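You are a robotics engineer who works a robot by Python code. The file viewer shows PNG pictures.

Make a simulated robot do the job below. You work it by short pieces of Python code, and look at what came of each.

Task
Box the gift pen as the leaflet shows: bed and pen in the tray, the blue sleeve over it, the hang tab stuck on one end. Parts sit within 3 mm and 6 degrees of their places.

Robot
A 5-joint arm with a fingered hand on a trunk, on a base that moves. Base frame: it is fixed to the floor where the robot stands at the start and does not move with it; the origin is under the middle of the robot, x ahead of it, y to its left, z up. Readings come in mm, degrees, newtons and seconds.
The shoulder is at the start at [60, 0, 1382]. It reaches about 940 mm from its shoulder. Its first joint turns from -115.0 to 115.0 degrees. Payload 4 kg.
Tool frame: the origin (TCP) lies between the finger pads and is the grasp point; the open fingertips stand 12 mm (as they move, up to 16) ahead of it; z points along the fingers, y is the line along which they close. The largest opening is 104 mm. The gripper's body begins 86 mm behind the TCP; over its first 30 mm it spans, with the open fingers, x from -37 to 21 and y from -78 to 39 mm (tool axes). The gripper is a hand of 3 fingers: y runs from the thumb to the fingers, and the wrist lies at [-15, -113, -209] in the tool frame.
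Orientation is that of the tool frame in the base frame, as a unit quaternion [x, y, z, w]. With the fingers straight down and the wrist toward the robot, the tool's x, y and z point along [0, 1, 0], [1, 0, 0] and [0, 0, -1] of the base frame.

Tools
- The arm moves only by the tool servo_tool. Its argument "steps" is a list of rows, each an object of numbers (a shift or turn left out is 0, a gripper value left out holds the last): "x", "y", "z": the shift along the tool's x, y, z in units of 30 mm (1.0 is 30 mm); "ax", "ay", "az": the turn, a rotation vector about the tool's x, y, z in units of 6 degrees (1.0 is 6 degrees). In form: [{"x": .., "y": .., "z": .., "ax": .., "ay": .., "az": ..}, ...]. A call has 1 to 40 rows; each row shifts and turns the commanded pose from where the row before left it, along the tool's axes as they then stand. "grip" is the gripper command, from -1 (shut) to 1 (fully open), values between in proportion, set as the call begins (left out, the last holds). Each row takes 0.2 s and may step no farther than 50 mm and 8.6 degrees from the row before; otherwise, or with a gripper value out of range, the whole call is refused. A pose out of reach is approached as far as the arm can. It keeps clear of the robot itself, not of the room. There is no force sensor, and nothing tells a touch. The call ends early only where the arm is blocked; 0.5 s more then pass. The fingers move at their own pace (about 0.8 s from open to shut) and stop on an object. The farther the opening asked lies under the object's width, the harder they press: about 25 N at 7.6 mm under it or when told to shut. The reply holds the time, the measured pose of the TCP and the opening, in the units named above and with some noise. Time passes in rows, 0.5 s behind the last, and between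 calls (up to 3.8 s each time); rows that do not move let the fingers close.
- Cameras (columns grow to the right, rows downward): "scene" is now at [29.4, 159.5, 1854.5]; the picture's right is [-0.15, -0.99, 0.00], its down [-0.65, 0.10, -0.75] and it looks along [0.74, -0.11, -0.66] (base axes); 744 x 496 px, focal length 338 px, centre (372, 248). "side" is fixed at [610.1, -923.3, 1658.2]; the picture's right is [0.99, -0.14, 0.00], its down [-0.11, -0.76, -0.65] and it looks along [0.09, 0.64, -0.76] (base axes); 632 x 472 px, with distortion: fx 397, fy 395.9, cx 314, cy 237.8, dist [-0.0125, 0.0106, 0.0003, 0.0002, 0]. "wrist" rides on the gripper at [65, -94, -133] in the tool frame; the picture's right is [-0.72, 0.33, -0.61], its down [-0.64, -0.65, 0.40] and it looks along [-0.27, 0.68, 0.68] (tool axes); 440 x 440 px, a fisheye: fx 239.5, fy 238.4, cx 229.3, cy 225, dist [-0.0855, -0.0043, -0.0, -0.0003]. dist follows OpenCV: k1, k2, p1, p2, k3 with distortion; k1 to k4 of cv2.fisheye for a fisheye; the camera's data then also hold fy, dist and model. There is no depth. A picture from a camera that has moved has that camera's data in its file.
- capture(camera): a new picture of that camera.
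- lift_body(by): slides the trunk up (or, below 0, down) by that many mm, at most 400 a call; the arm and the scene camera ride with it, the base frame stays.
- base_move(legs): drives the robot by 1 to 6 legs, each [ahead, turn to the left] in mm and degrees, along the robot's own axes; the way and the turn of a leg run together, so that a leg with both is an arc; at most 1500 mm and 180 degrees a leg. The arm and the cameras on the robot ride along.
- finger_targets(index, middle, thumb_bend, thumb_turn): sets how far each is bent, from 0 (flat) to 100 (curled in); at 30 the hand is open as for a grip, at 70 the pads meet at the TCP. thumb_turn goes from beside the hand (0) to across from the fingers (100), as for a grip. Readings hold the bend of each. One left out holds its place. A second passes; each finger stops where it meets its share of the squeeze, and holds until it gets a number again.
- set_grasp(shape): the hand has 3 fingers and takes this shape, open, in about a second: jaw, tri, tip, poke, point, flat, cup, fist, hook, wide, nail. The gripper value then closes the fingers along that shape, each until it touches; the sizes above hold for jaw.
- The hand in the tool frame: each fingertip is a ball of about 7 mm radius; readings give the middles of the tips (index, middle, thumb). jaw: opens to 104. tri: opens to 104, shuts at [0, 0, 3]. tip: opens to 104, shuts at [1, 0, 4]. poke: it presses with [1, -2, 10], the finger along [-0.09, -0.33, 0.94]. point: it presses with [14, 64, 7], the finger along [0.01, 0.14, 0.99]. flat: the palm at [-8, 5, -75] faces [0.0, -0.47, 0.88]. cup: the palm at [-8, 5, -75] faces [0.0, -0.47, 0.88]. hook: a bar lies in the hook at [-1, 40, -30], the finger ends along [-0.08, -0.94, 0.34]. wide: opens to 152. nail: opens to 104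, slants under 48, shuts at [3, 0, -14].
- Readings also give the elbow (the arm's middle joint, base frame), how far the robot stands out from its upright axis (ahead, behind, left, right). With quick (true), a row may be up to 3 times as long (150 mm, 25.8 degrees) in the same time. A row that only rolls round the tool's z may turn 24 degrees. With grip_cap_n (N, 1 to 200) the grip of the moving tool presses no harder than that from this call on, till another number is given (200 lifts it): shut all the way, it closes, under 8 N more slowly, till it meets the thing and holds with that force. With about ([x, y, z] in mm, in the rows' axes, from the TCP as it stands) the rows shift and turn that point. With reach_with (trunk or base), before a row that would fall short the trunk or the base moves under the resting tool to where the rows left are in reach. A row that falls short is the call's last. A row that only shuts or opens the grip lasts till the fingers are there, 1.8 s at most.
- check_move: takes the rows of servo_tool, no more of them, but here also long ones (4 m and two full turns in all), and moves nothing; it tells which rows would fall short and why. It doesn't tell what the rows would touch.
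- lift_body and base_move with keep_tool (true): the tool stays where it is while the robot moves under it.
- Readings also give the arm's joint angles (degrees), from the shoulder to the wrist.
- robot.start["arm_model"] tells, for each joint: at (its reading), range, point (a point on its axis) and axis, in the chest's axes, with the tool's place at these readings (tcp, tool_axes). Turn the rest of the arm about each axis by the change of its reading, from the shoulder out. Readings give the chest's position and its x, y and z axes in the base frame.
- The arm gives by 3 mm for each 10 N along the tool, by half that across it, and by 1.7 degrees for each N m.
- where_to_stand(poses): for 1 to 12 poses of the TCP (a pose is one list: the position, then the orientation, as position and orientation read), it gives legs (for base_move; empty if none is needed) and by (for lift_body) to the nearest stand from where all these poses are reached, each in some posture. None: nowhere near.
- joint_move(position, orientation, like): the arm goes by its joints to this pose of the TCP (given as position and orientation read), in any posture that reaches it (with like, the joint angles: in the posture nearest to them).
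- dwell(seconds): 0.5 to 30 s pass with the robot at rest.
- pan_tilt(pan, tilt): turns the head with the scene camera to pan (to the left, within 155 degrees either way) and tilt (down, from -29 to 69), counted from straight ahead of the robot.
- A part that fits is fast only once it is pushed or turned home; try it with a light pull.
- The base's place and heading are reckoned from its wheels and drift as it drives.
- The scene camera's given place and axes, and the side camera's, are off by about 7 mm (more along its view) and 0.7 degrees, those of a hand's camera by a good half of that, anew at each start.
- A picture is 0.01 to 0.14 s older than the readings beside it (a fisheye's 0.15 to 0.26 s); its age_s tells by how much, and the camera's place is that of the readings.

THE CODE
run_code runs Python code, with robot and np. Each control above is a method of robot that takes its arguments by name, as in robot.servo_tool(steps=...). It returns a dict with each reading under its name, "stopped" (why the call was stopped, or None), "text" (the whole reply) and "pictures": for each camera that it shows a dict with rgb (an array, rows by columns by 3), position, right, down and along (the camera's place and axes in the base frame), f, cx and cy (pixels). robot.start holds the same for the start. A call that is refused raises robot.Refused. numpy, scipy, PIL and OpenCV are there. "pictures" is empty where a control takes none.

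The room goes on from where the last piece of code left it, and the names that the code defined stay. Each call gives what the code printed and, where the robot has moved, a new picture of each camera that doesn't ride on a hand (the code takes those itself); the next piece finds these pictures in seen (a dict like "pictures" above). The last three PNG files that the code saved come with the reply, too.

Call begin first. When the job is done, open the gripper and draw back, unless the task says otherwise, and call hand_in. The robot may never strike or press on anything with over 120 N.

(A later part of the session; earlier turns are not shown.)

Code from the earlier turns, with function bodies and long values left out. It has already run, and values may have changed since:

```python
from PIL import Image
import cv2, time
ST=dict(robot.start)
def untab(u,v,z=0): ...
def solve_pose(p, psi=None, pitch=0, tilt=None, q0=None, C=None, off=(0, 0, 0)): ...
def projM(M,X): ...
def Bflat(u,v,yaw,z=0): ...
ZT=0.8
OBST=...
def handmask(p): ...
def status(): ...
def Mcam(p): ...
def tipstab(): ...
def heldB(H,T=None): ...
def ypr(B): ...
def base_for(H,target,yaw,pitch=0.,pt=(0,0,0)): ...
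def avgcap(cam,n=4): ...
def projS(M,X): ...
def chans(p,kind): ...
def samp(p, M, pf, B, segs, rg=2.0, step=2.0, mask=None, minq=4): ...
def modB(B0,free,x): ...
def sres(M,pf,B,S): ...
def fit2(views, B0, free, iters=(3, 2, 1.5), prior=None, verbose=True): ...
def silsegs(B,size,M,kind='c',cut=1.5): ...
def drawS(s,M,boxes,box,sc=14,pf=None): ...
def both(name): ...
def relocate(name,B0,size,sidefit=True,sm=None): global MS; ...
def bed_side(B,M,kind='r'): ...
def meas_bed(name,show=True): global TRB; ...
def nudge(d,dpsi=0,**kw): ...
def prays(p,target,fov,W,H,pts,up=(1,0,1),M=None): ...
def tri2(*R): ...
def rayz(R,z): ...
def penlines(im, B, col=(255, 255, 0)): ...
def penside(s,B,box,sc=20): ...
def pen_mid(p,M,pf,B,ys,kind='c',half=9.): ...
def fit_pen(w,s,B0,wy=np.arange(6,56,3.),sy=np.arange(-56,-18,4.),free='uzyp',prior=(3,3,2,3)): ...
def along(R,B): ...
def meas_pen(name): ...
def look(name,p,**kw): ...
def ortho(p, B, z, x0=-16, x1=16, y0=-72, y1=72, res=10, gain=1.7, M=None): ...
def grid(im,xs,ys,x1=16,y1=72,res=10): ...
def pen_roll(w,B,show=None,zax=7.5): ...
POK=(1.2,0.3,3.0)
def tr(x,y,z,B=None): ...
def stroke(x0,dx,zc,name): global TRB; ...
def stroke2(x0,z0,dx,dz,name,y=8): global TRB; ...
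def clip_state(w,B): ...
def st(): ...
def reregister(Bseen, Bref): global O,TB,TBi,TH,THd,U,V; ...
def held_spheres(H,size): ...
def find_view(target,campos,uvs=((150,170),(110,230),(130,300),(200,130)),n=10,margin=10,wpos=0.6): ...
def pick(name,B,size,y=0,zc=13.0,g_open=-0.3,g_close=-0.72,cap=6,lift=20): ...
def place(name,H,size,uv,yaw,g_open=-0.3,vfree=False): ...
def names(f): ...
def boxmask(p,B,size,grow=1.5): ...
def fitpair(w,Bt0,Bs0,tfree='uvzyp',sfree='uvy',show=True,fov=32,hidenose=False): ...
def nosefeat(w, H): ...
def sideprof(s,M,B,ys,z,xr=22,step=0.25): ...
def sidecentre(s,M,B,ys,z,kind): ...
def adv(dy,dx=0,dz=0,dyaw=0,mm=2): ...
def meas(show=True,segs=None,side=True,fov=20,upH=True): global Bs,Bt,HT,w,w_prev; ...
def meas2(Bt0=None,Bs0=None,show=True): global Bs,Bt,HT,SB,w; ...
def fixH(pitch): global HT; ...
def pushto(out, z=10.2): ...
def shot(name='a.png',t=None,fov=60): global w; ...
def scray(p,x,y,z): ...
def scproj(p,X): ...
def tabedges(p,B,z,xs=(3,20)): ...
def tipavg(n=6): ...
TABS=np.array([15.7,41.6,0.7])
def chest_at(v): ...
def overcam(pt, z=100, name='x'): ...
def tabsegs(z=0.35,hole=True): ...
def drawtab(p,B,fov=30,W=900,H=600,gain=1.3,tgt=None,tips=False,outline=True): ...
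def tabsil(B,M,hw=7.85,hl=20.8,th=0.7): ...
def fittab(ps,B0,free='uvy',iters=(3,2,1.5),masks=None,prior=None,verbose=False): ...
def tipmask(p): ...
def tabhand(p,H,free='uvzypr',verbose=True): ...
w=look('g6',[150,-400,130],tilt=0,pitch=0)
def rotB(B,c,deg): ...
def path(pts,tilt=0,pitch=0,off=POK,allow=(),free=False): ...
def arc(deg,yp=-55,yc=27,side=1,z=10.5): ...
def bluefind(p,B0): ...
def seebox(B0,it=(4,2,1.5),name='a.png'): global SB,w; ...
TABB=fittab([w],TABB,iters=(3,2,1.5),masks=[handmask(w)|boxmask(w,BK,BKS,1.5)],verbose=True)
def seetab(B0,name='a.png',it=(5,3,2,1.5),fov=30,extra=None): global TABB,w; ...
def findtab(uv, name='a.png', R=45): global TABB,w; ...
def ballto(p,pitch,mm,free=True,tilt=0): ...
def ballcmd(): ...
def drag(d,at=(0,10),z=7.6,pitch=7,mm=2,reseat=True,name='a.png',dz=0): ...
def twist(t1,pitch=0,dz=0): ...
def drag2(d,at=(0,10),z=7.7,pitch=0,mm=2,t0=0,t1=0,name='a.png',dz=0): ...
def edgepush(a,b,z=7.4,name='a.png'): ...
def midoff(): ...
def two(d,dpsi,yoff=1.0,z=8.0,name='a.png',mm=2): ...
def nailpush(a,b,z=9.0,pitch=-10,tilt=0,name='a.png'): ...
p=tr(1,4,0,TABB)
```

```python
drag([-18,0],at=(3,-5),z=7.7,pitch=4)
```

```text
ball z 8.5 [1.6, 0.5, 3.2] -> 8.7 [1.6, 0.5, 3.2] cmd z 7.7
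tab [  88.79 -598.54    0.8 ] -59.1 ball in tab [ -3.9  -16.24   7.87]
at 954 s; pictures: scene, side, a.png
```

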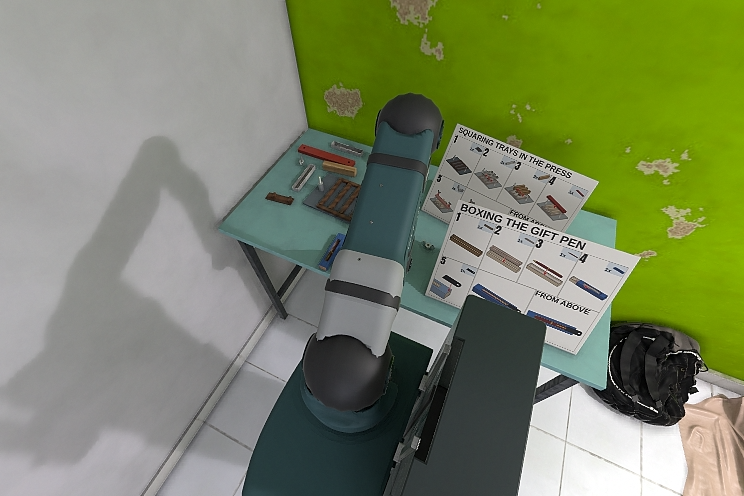

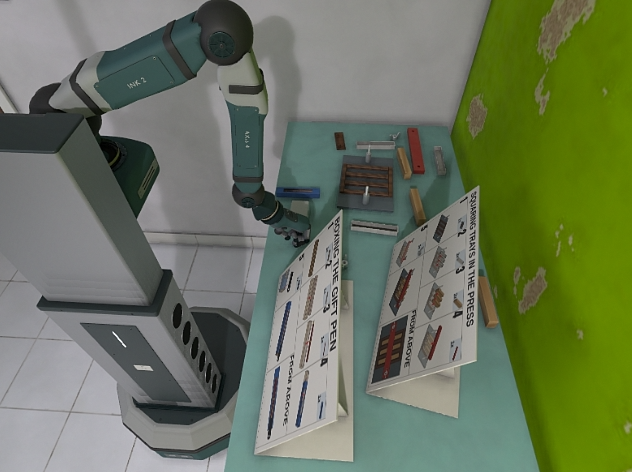

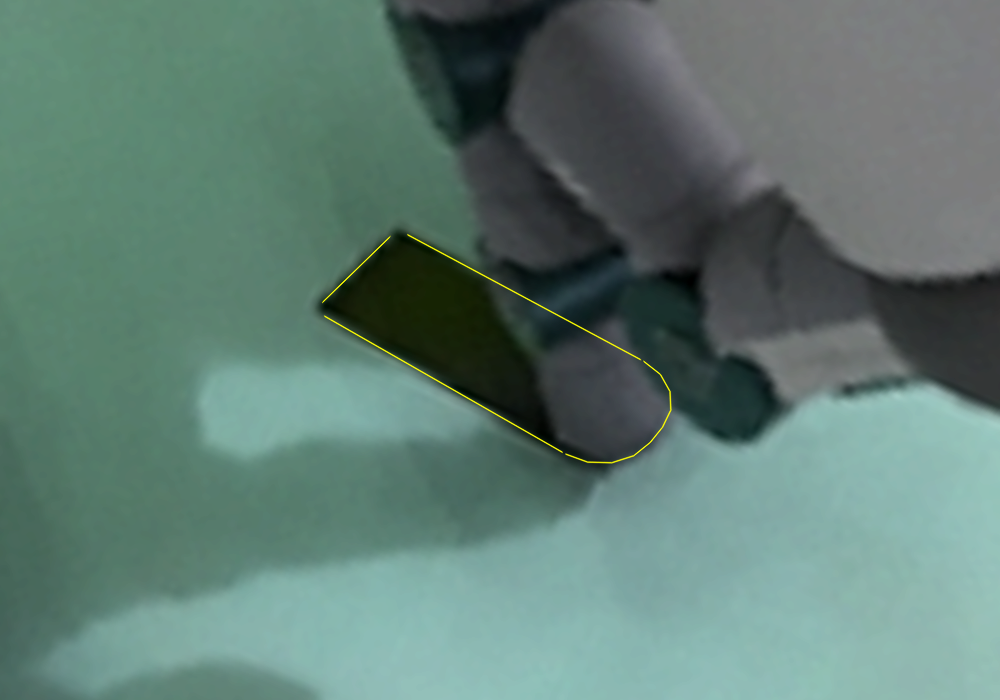

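```python
drag([-6,-22],at=(-3,15),z=7.7,pitch=4)
```

```text
ball z 8.4 [2.0, -1.6, 3.3] -> 9.2 [1.3, -0.2, 2.4] cmd z 7.8
tab [  82.95 -613.28    0.8 ] -61.0 ball in tab [ 2.2  11.74  8.39]
at 963 s; pictures: scene, side, a.png
```

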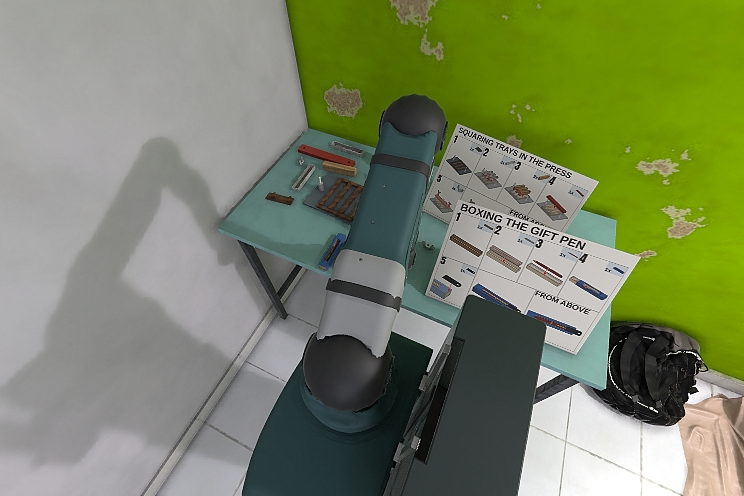

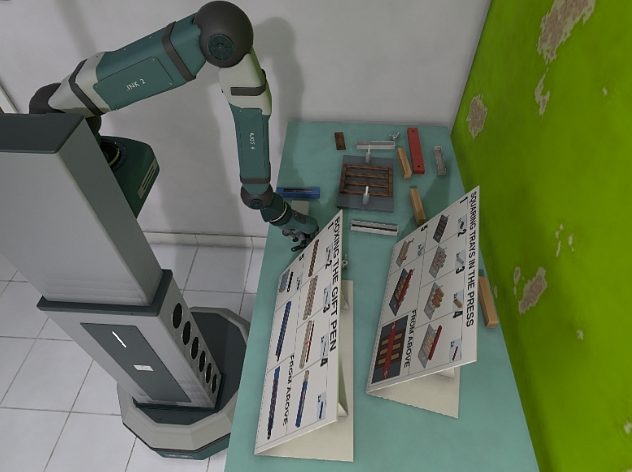

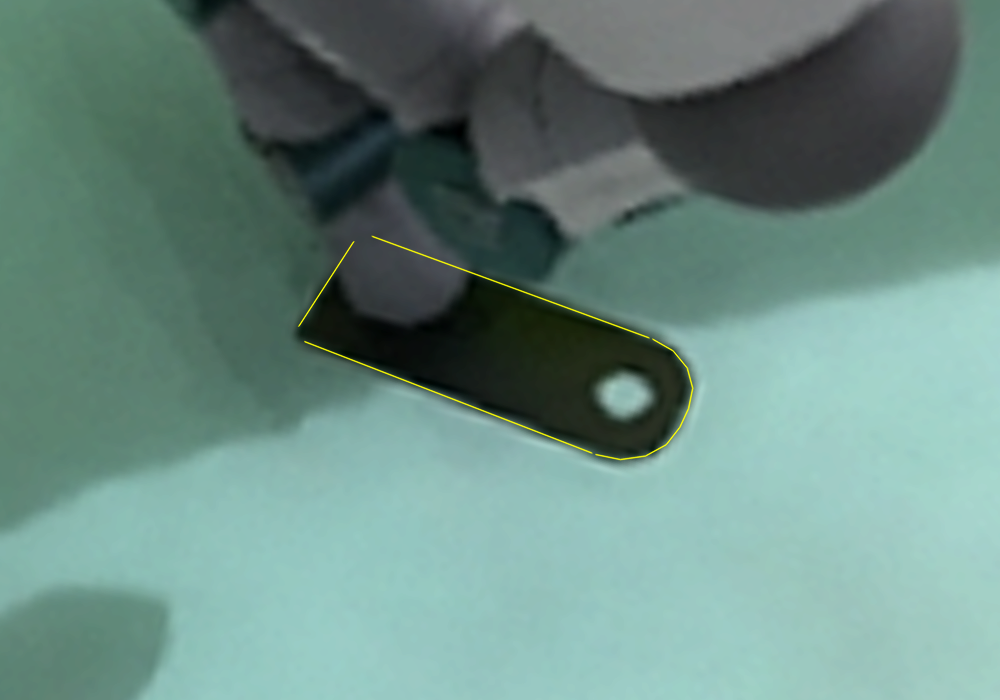

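```python
for u in (60,20,-5):
    print(solve_pose(untab(u,-650,8.),tilt=0,pitch=4,off=POK))
drag([-22,-16],at=(0,16),z=7.7,pitch=4)
drag([-22,-16],at=(0,16),z=7.7,pitch=4)
```

```text
(array([ 87.32,  60.91, 129.19, -43.08,  -0.02]), np.float64(-2.4022248411115577), np.float64(9.32561759127071e-13))
(array([ 87.09,  61.91, 135.03, -49.92,  -0.02]), np.float64(-2.6784166754987355), np.float64(9.392664794035585e-13))
(array([ 86.92,  63.07, 138.4 , -54.45,  -0.02]), np.float64(-2.885465464624663), np.float64(2.074243372512277e-13))
ball z 8.2 [3.1, -1.0, 3.4] -> 9.2 [1.5, 0.2, 2.8] cmd z 8.0
tab [  66.22 -625.47    0.8 ] -59.6 ball in tab [ 1.02 10.52  7.93]
ball z 9.4 [2.3, 2.1, 2.8] -> 8.8 [3.4, -0.2, 3.1] cmd z 8.4
tab [  49.72 -637.18    0.8 ] -58.5 ball in tab [0.84 8.66 8.21]
at 984 s; pictures: scene, side, a.png
```

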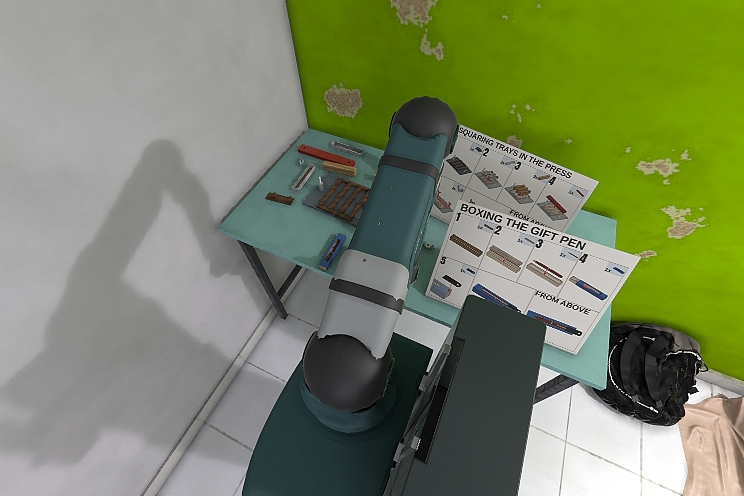

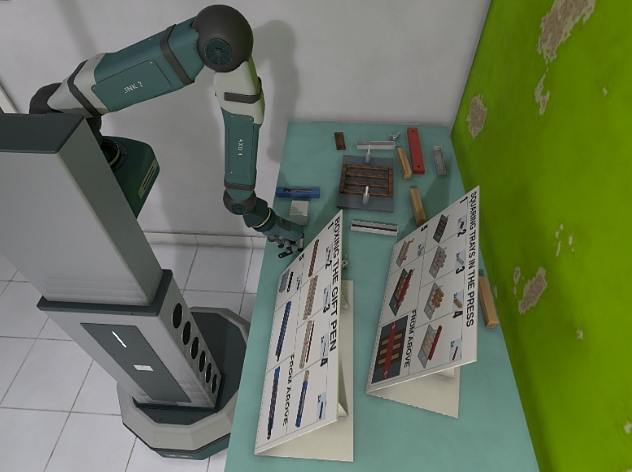

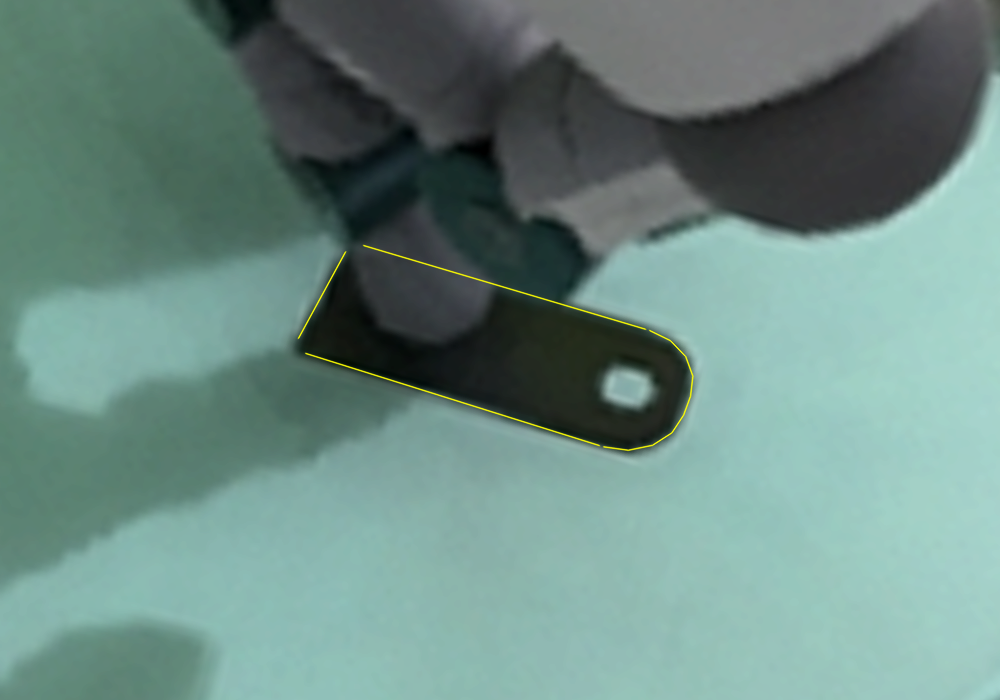

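```python
drag([-25,-9],at=(4,16),z=7.7,pitch=4)
drag([-22,-8],at=(4,16),z=7.7,pitch=4)
```

```text
ball z 8.2 [2.2, -0.4, 2.9] -> 9.0 [2.3, 2.3, 3.2] cmd z 7.2
tab [  29.9  -644.09    0.8 ] -53.5 ball in tab [ 2.98 10.38  8.43]
ball z 8.6 [1.7, -2.2, 2.3] -> 8.8 [1.7, 0.8, 3.1] cmd z 7.3
tab [  12.22 -650.71    0.8 ] -50.1 ball in tab [ 3.17 10.28  7.26]
at 1004 s; pictures: scene, side, a.png
```

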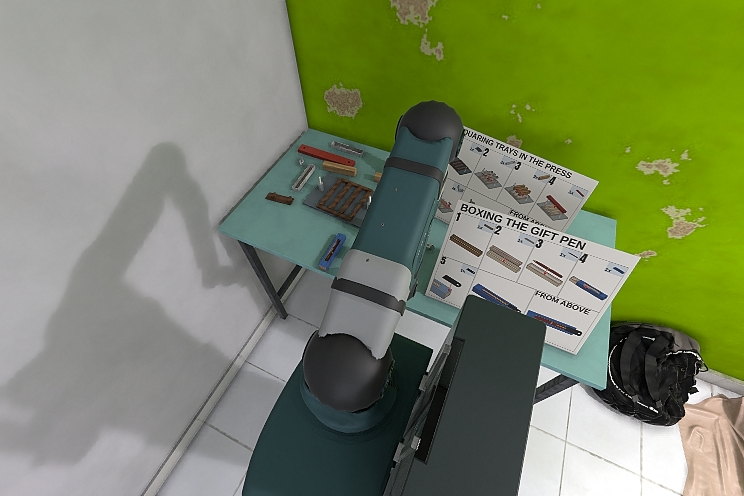

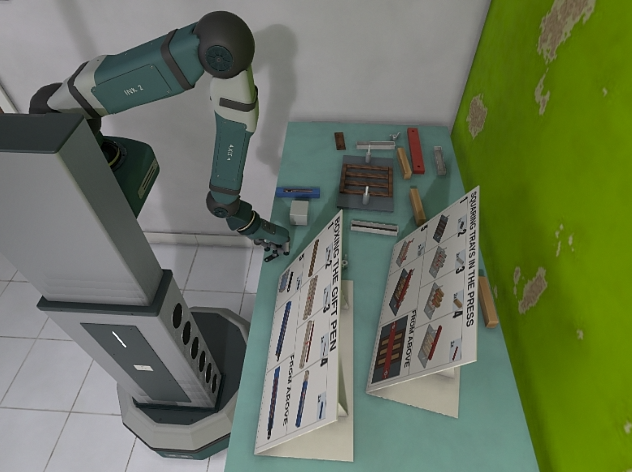

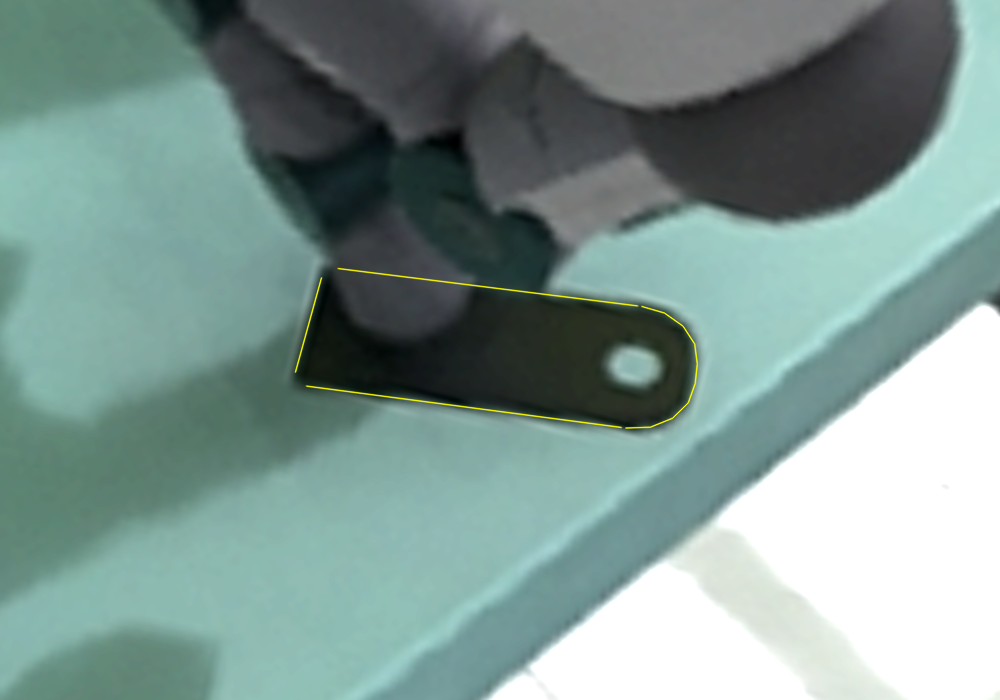

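```python
def tabout(B,z=0.35):
    a=np.linspace(0,np.pi,15); P=[(7.85,20.8)]+[(7.85*np.cos(t),-12.95-7.85*np.sin(t)) for t in a]+[(-7.85,20.8),(7.85,20.8)]
    return np.array([tr(x,y,z,B) for x,y in P])
print(tabout(TABB)[:,0].min())
M=Mcam(w); 
for v in (-630,-645,-660,-675):
    us=np.arange(-25,0,1.); q=projM(M,np.c_[us,np.full(len(us),v),np.full(len(us),ZT)])
    g=cv2.remap(w['rgbf'][:,:,1].astype(np.float32),q[:,0].astype(np.float32)[None],q[:,1].astype(np.float32)[None],cv2.INTER_LINEAR)[0]
    print(v,g.round(0).astype(int))
```

```text
-5.5547261813482685
-630 [188 188 189 192 191 190 190 193 165  92  91  95  95  95  96  98 120 123 117 117 116 117 116 116 117]
-645 [194 193 193 192 191 191 192 190 153  88  91  94  94  94  93 101 123 121 117 117 117 116 115 113 111]
-660 [197 196 196 197 196 196 197 198 127  81  90  91  92  92  93 103 124 119 117  77  35  32  32  33  80]
-675 [202 203 203 203 201 200 203 191 118  86  91  91  93  92  94 112 133 129 127 128 128 128 127 127 127]
at 1004 s; pictures: none, as the robot has not moved
```

```python
UE=-9.8
drag([-11,-8],at=(-3,16),z=7.7,pitch=4)
print('overhang',UE-tabout(TABB)[:,0].min(),'centre inside',TABB[0,3]-UE)
```

```text
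ball z 9.2 [1.8, -1.0, 2.4] -> 8.6 [1.3, 0.8, 3.2] cmd z 6.8
tab [  12.35 -658.53    0.8 ] -53.0 ball in tab [-10.08   8.52   6.88]
overhang -3.960051022916362 centre inside 22.150847751392632
at 1014 s; pictures: scene, side, a.png
```

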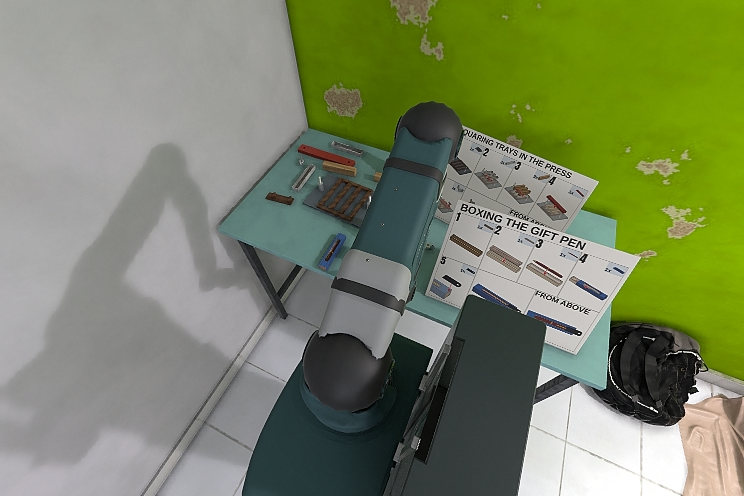

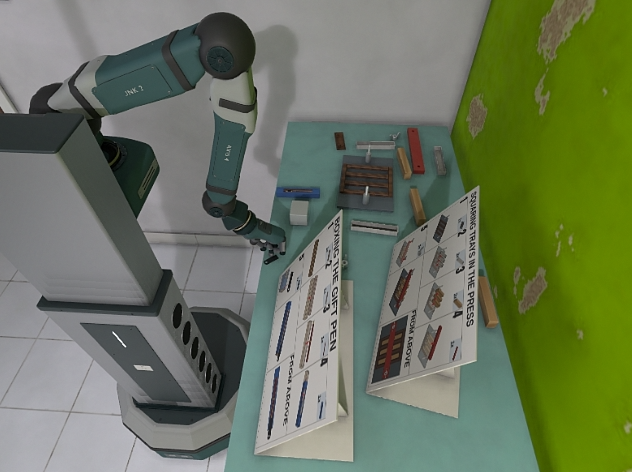

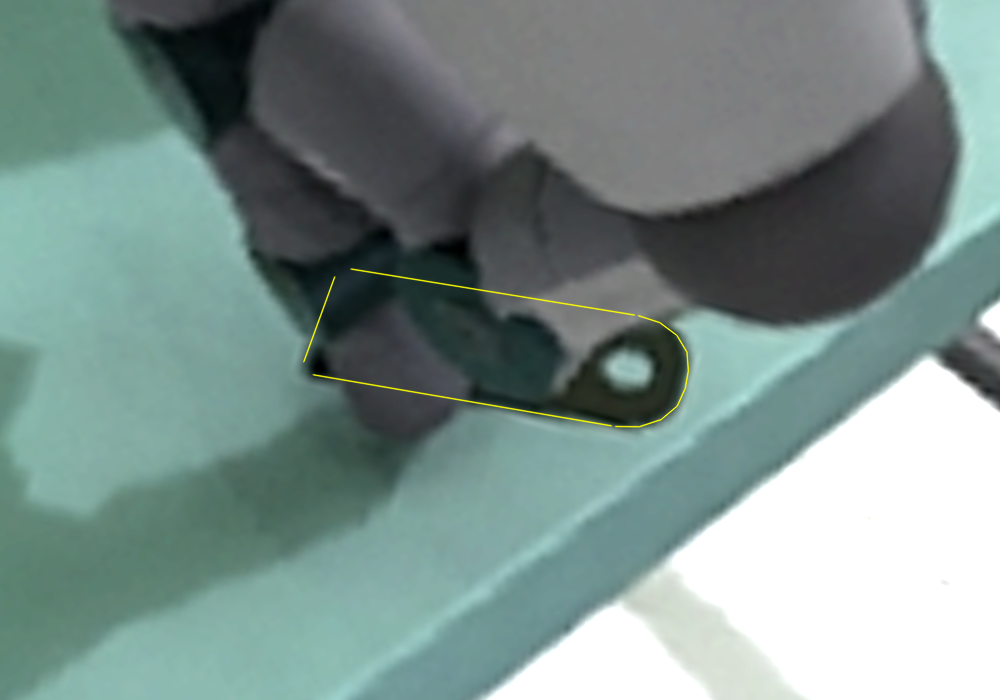

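```python
Image.fromarray(drawtab(w,TABB,34,1000,700,gain=1.6,tips=True)).save('b.png')
p=ballcmd(); ballto([p[0],p[1],16],4,2); ballto([p[0]+5,p[1]-22,24],4,5); status(); print(ST['fingertips'])
findtab(TABB[:2,3],'a.png')
```

```text
t 1016.9 tcp [  17.29 -671.21   26.77] ang [-1.22  4.09  0.01] | cmd [  17.51 -671.18   26.89] q [ 90.5  58.8 137.5 -49.2   0. ] gap 0.0
[[3.3, 0.4, 2.9], [-9.1, -3.7, -46.6], [5.7, -2.4, -41.0]]
tab [  11.55 -660.43    0.8 ] -51.9 ball in tab [ 9.59  0.1  23.05]
at 1017 s; pictures: scene, side, b.png, a.png
```

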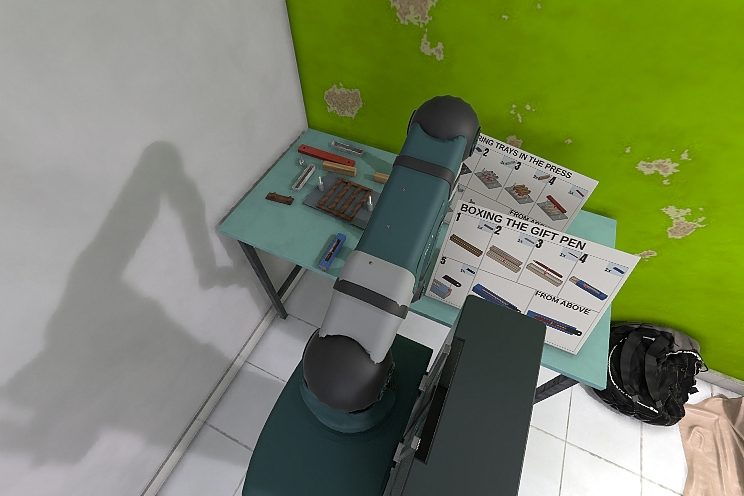

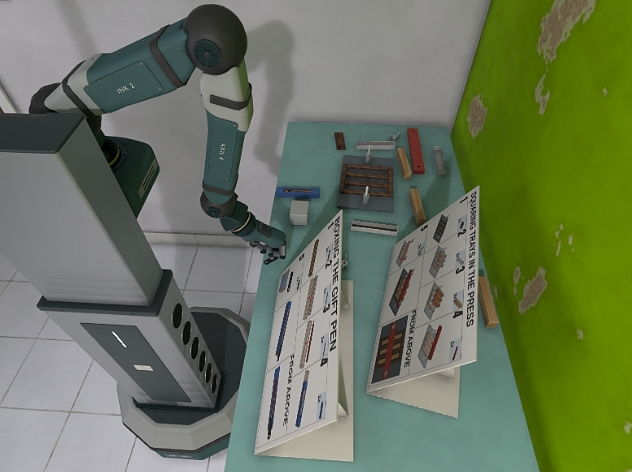

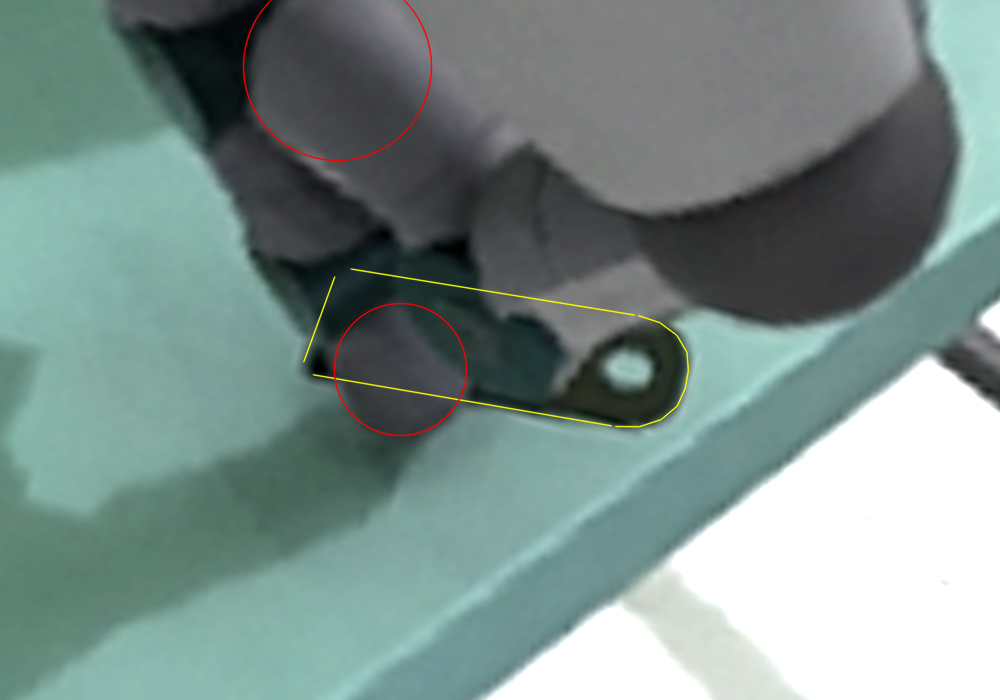

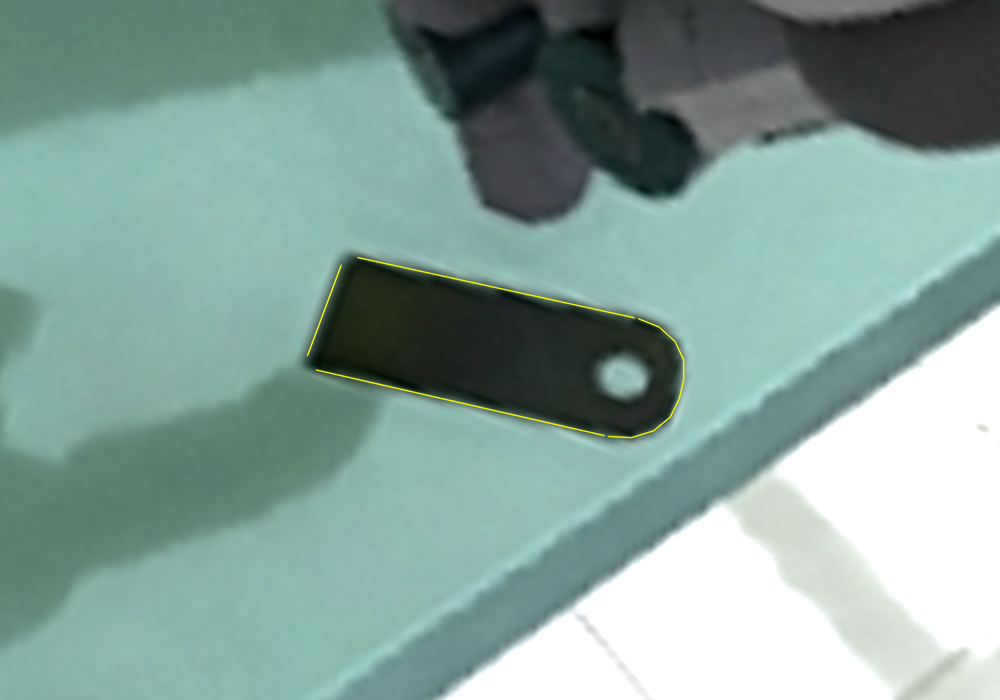

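```python
def tabinfo(): print('overhang',(UE-tabout(TABB)[:,0].min()).round(1),'centre inside',(TABB[0,3]-UE).round(1),'az',(ypr(TABB)[0]+90).round(1))
drag([-8,-5],at=(1.5,13),z=7.9,pitch=4); tabinfo()
```

```text
ball z 9.1 [2.2, -0.4, 2.2] -> 10.0 [2.2, -0.4, 2.2] cmd z 8.7
tab [   4.97 -662.84    0.8 ] -50.6 ball in tab [ 4.16 10.84  7.9 ]
overhang 3.1 centre inside 14.8 az 39.4
at 1023 s; pictures: scene, side, a.png
```

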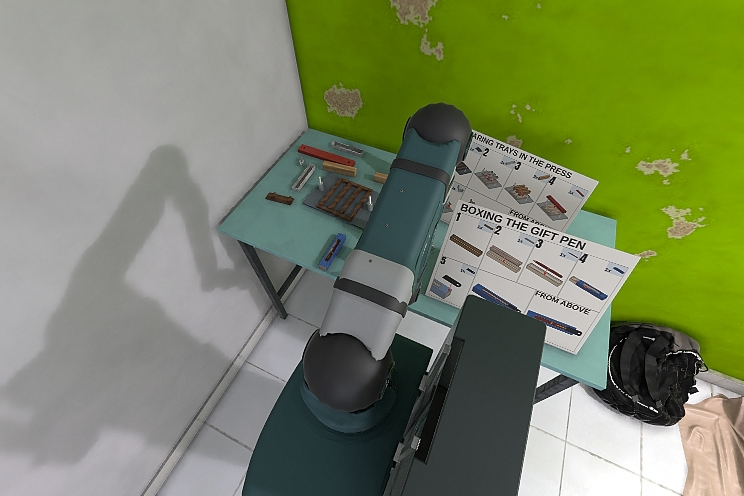

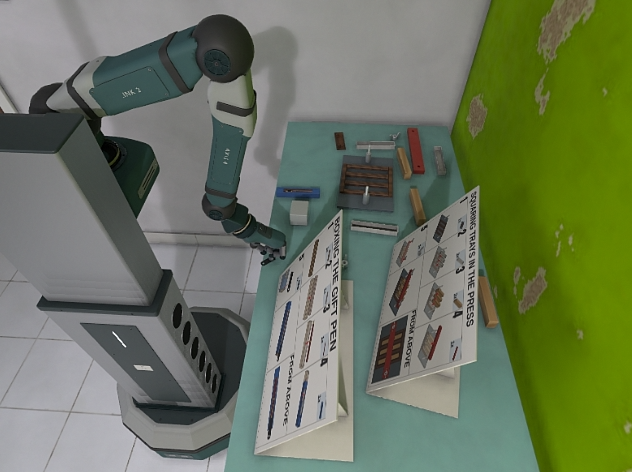

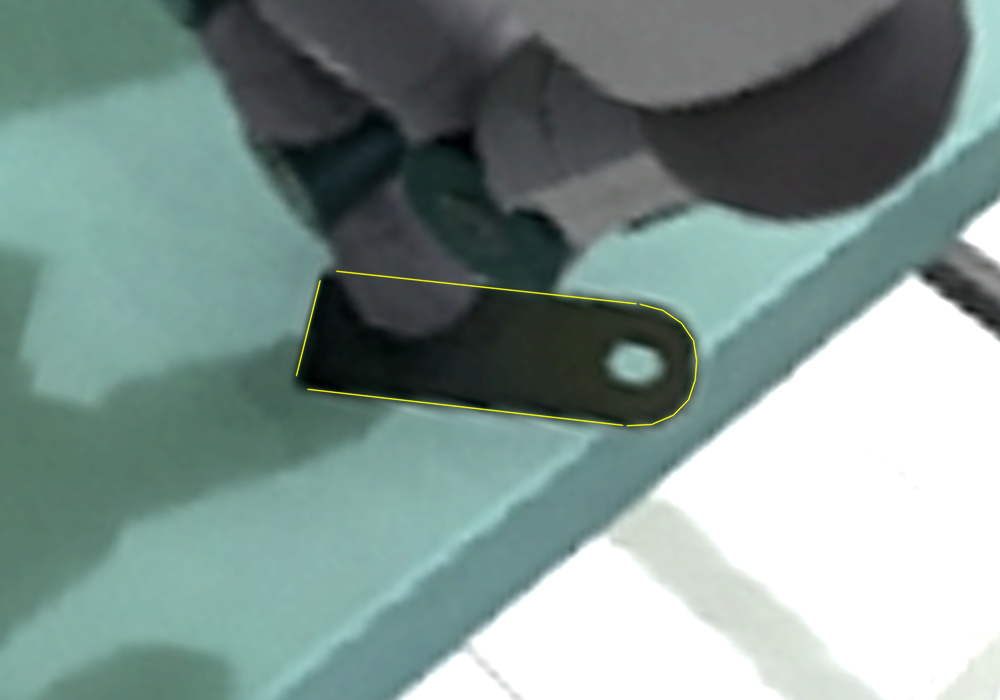

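```python
drag([-8,-4],at=(0.5,12),z=7.9,pitch=4); tabinfo()
```

```text
ball z 9.8 [0.9, 0.0, 3.3] -> 8.6 [2.5, -1.2, 3.3] cmd z 8.0
tab [  -1.45 -669.36    0.8 ] -51.6 ball in tab [-1.74 14.04  8.28]
overhang 9.6 centre inside 8.3 az 38.4
at 1028 s; pictures: scene, side, a.png
```

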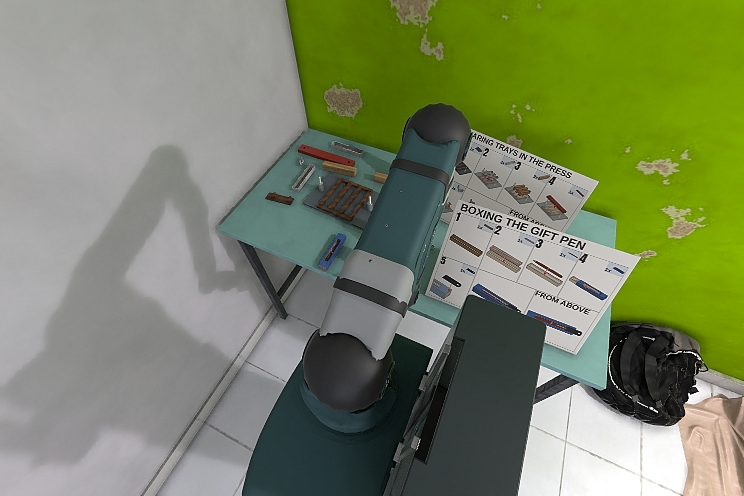

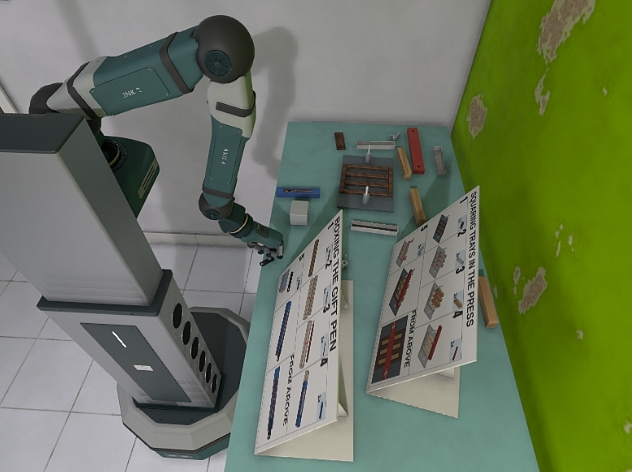

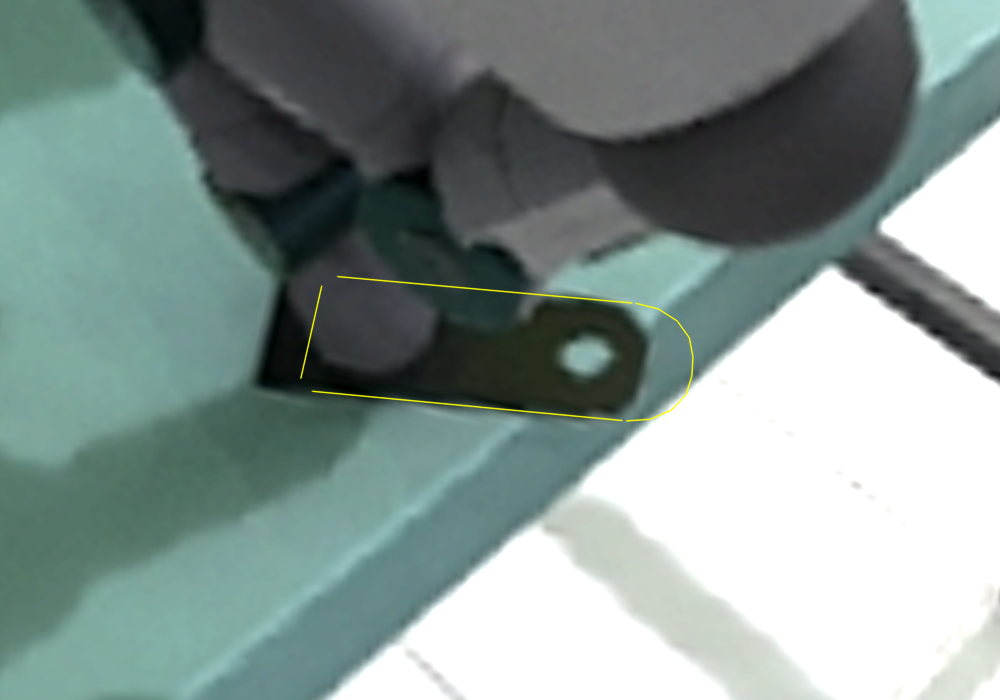

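```python
def refit(B0,name='a.png',fov=34):
    global w,TABB
    w=avgcap('wrist',2); mk=handmask(w)
    TABB=fittab([w],B0,iters=(4,3,2,1.5,1.5),masks=[mk]); OBST['tab']=(TABB,TABS); print('tab',TABB[:3,3],ypr(TABB)[0].round(1),'ball in tab',(tipstab()[0]-TABB[:3,3])@TABB[:3,:3]); tabinfo()
    if name: Image.fromarray(drawtab(w,TABB,fov,1000,700,gain=1.6,tips=True)).save(name)
B0=TABB.copy(); B0[:3,3]=tr(0,4.7,0,TABB)
p=ballcmd(); ballto([p[0],p[1],15],4,2); ballto([p[0]+3,p[1]-14,24],4,5)
refit(B0)
```

```text
tab [   2.71 -666.14    0.8 ] -51.9 ball in tab [ 9.53  1.55 23.48]
overhang 5.5 centre inside 12.5 az 38.1
at 1031 s; pictures: scene, side, a.png
```

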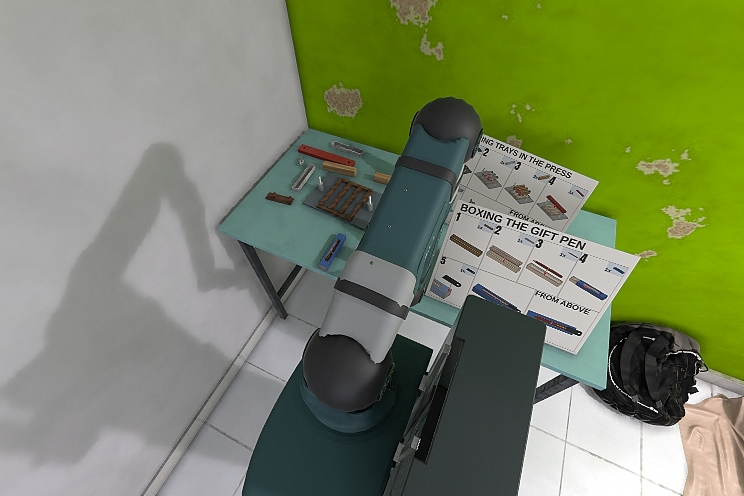

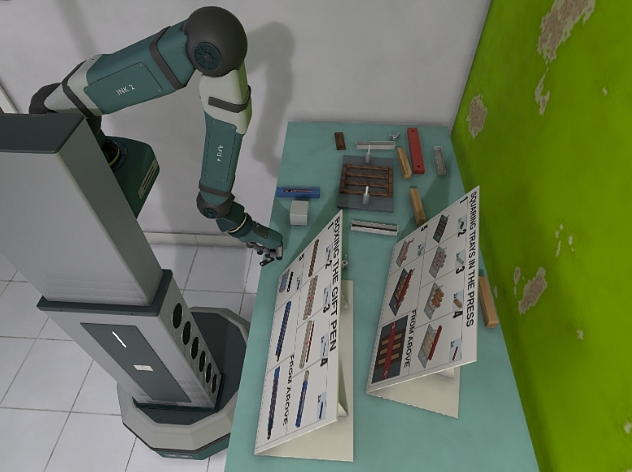

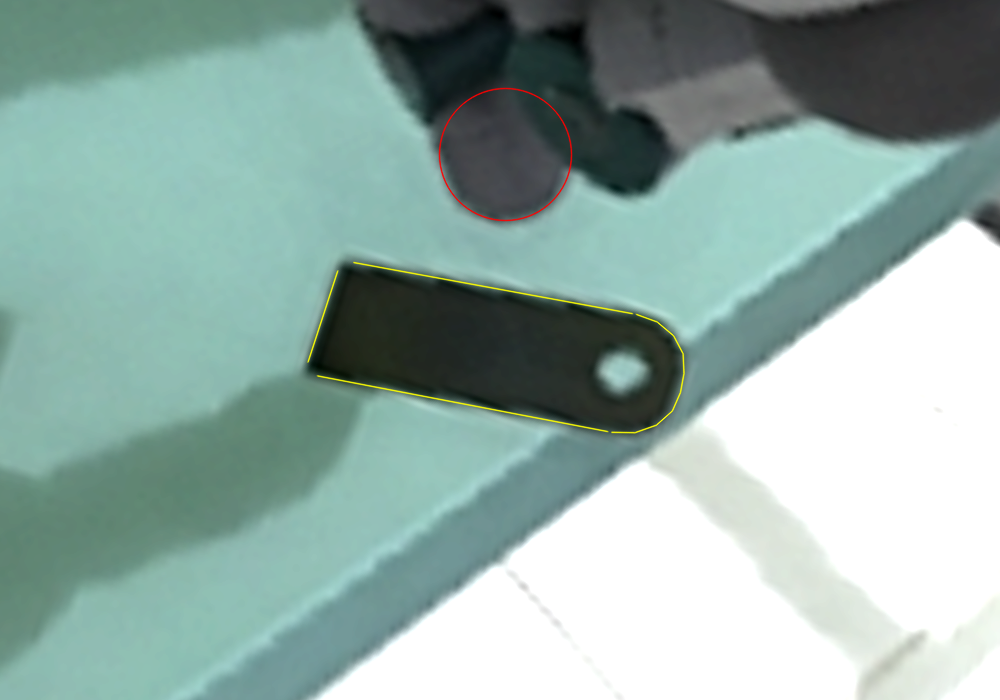

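```python
def refit2(B0,name='a.png',fov=34,rng=8):
    # coarse search on the dark body and the hole, then the outline fit
    global w,TABB
    w=avgcap('wrist',2); mk=handmask(w); M=Mcam(w); lum=w['rgbf'][:,:,1].astype(np.float32)
    gx,gy=np.meshgrid(np.linspace(-6.5,6.5,5),np.linspace(-9,19.5,11)); Lin=np.r_[np.c_[gx.ravel(),gy.ravel()],[(-5.5,-14),(5.5,-14),(0,-19),(-4,-18),(4,-18)]]
    Lout=np.array([(x,y) for x in(-9.3,9.3) for y in np.linspace(-13,19,8)]+[(x,22.3) for x in(-6,-3,0,3,6)]*2+[(0,-22.3),(-5,-20.8),(5,-20.8)]*2+[(0,-14.3)]*6)
    du,dv=np.meshgrid(np.arange(-rng,rng,.7),np.arange(-rng,rng,.7)); C=np.c_[du.ravel(),dv.ravel()]+B0[:2,3]; best=None
    for yaw in ypr(B0)[0]+np.arange(-30,31,2):
        Rm=Bflat(0,0,yaw,0)[:2,:2]; sc=0
        for Lp,sg in((Lin,1),(Lout,-1)):
            P=(C[:,None]+(Lp@Rm.T)[None]).reshape(-1,2); q=np.clip(projM(M,np.c_[P,np.full(len(P),B0[2,3]+.5)]),0,438).astype(np.float32); qi=np.round(q).astype(int)
            g=cv2.remap(lum,q[:,0].reshape(len(C),-1),q[:,1].reshape(len(C),-1),cv2.INTER_LINEAR)
            sc=sc+sg*(np.clip((52-g)/20,-1,1)*~mk[qi[:,1],qi[:,0]].reshape(len(C),-1)).sum(1)
        i=np.argmax(sc)
        if best is None or sc[i]>best[0]: best=(sc[i],Bflat(C[i,0],C[i,1],yaw,B0[2,3]))
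    TABB=fittab([w],best[1],iters=(1.5,1.5,1.2),masks=[mk]); OBST['tab']=(TABB,TABS); print('tab',TABB[:3,3],ypr(TABB)[0].round(1),'ball in tab',(tipstab()[0]-TABB[:3,3])@TABB[:3,:3]); tabinfo()
    if name: Image.fromarray(drawtab(w,TABB,fov,1000,700,gain=1.6,tips=True)).save(name)
def drag3(d,at=(0.5,12),z=7.9,pitch=4,mm=2,lift=True):
    p=ballcmd(); ballto([p[0],p[1],max(p[2],14)],pitch,3)
    p=tr(at[0],at[1],0,TABB); ballto([p[0],p[1],13],pitch,5); ballto([p[0],p[1],z],pitch,1.5,False)
    print('ball',tipstab()[0].round(1),ST['fingertips'][0],end=' ')
    ballto(ballcmd()+[d[0],d[1],0],pitch,mm,False); print('->',tipstab()[0].round(1),ST['fingertips'][0])
    if lift:
        p=ballcmd(); ballto([p[0],p[1],15],pitch,1.5); ballto([p[0]+3,p[1]-14,24],pitch,5)
    B0=TABB.copy(); B0[:2,3]+=np.array(d)*.55; refit2(B0)
drag3([-9,-4])
```

```text
ball [  12.9 -659.3    9. ] [1.9, 0.3, 2.9] -> [   1.9 -661.9    9.2] [2.4, -1.0, 2.3]
tab [  -0.56 -667.94    0.8 ] -51.7 ball in tab [10.31 -0.56 23.45]
overhang 8.8 centre inside 9.2 az 38.3
at 1037 s; pictures: scene, side, a.png
```

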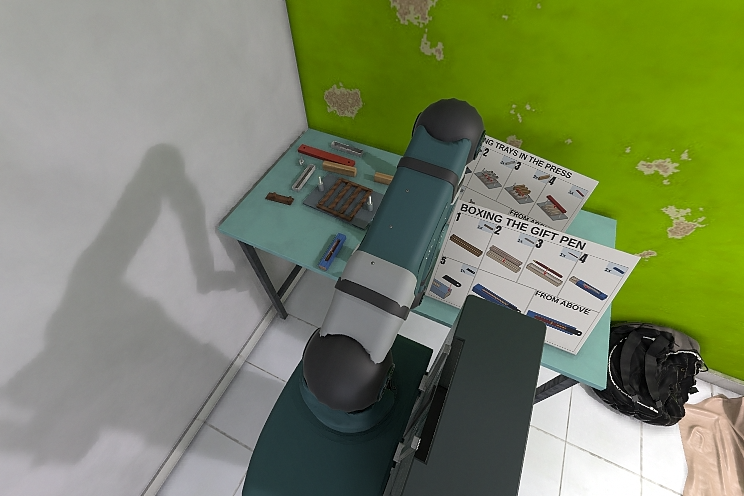

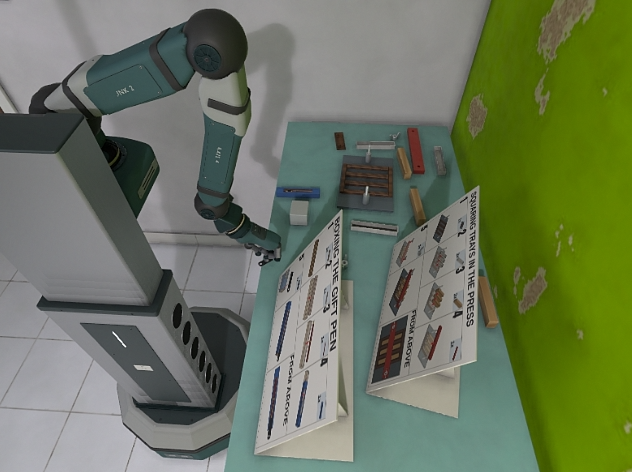

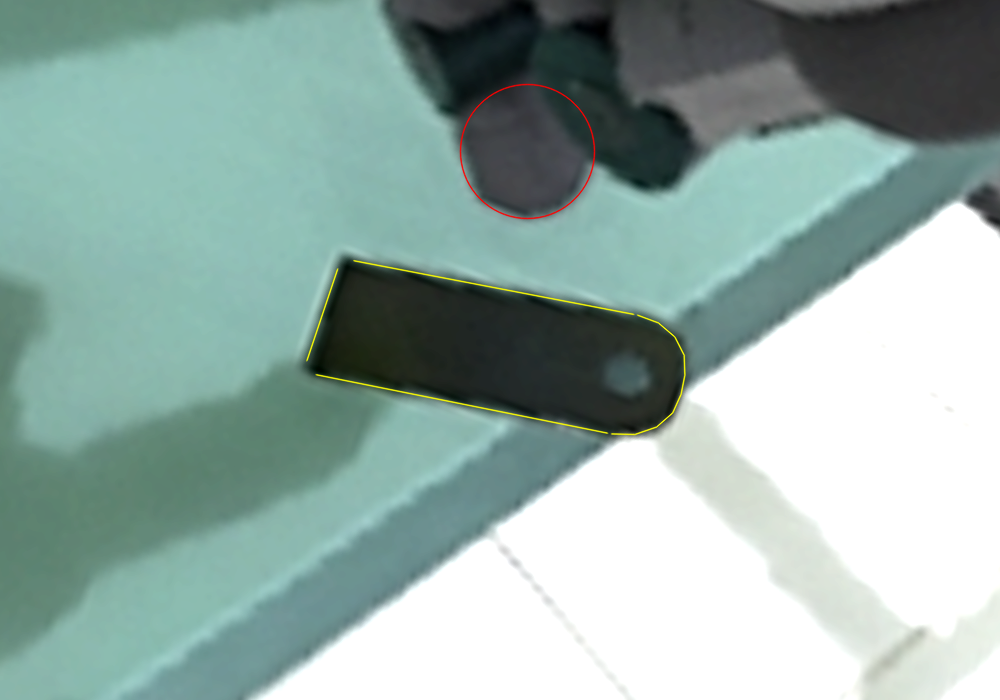

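```python
for pc in (4,-4,-8,-12): print(pc,solve_pose(untab(-18,-696,1.),tilt=0,pitch=pc,off=POK))
ballto([-18.5,-696,22],-4,5); ballto([-18.5,-696,1.0],-4,2); status(); print(tipstab()[0],ST['fingertips'][0])
refit2(TABB,fov=40)
```

```text
4 (array([ 95.36,  65.32, 139.3 , -57.62,  -0.01]), np.float64(-3.0238621519009334), np.float64(2.917215049846333e-13))
-4 (array([ 95.36,  70.78, 140.49, -72.28,  -0.01]), np.float64(-3.025634461424077), np.float64(2.7040359165328076e-13))
-8 (array([ 95.36,  73.92, 140.52, -79.45,  -0.01]), np.float64(-3.026310585662409), np.float64(3.8410088264562066e-13))
-12 (array([ 95.36,  77.25, 140.16, -86.42,  -0.01]), np.float64(-3.026893284645137), np.float64(1.8567075769945776e-13))
t 1042.0 tcp [ -17.91 -697.81    3.99] ang [-6.44 -4.09  0.15] | cmd [ -18.43 -698.45    3.62] q [ 95.6  70.8 140.4 -72.3   0.2] gap 0.0
[ -18.69 -694.5     1.71] [3.2, -1.3, 2.2]
tab [  -2.51 -665.62    0.8 ] -51.1 ball in tab [ 12.33 -30.72   0.91]
overhang 10.6 centre inside 7.3 az 38.9
at 1042 s; pictures: scene, side, a.png
```

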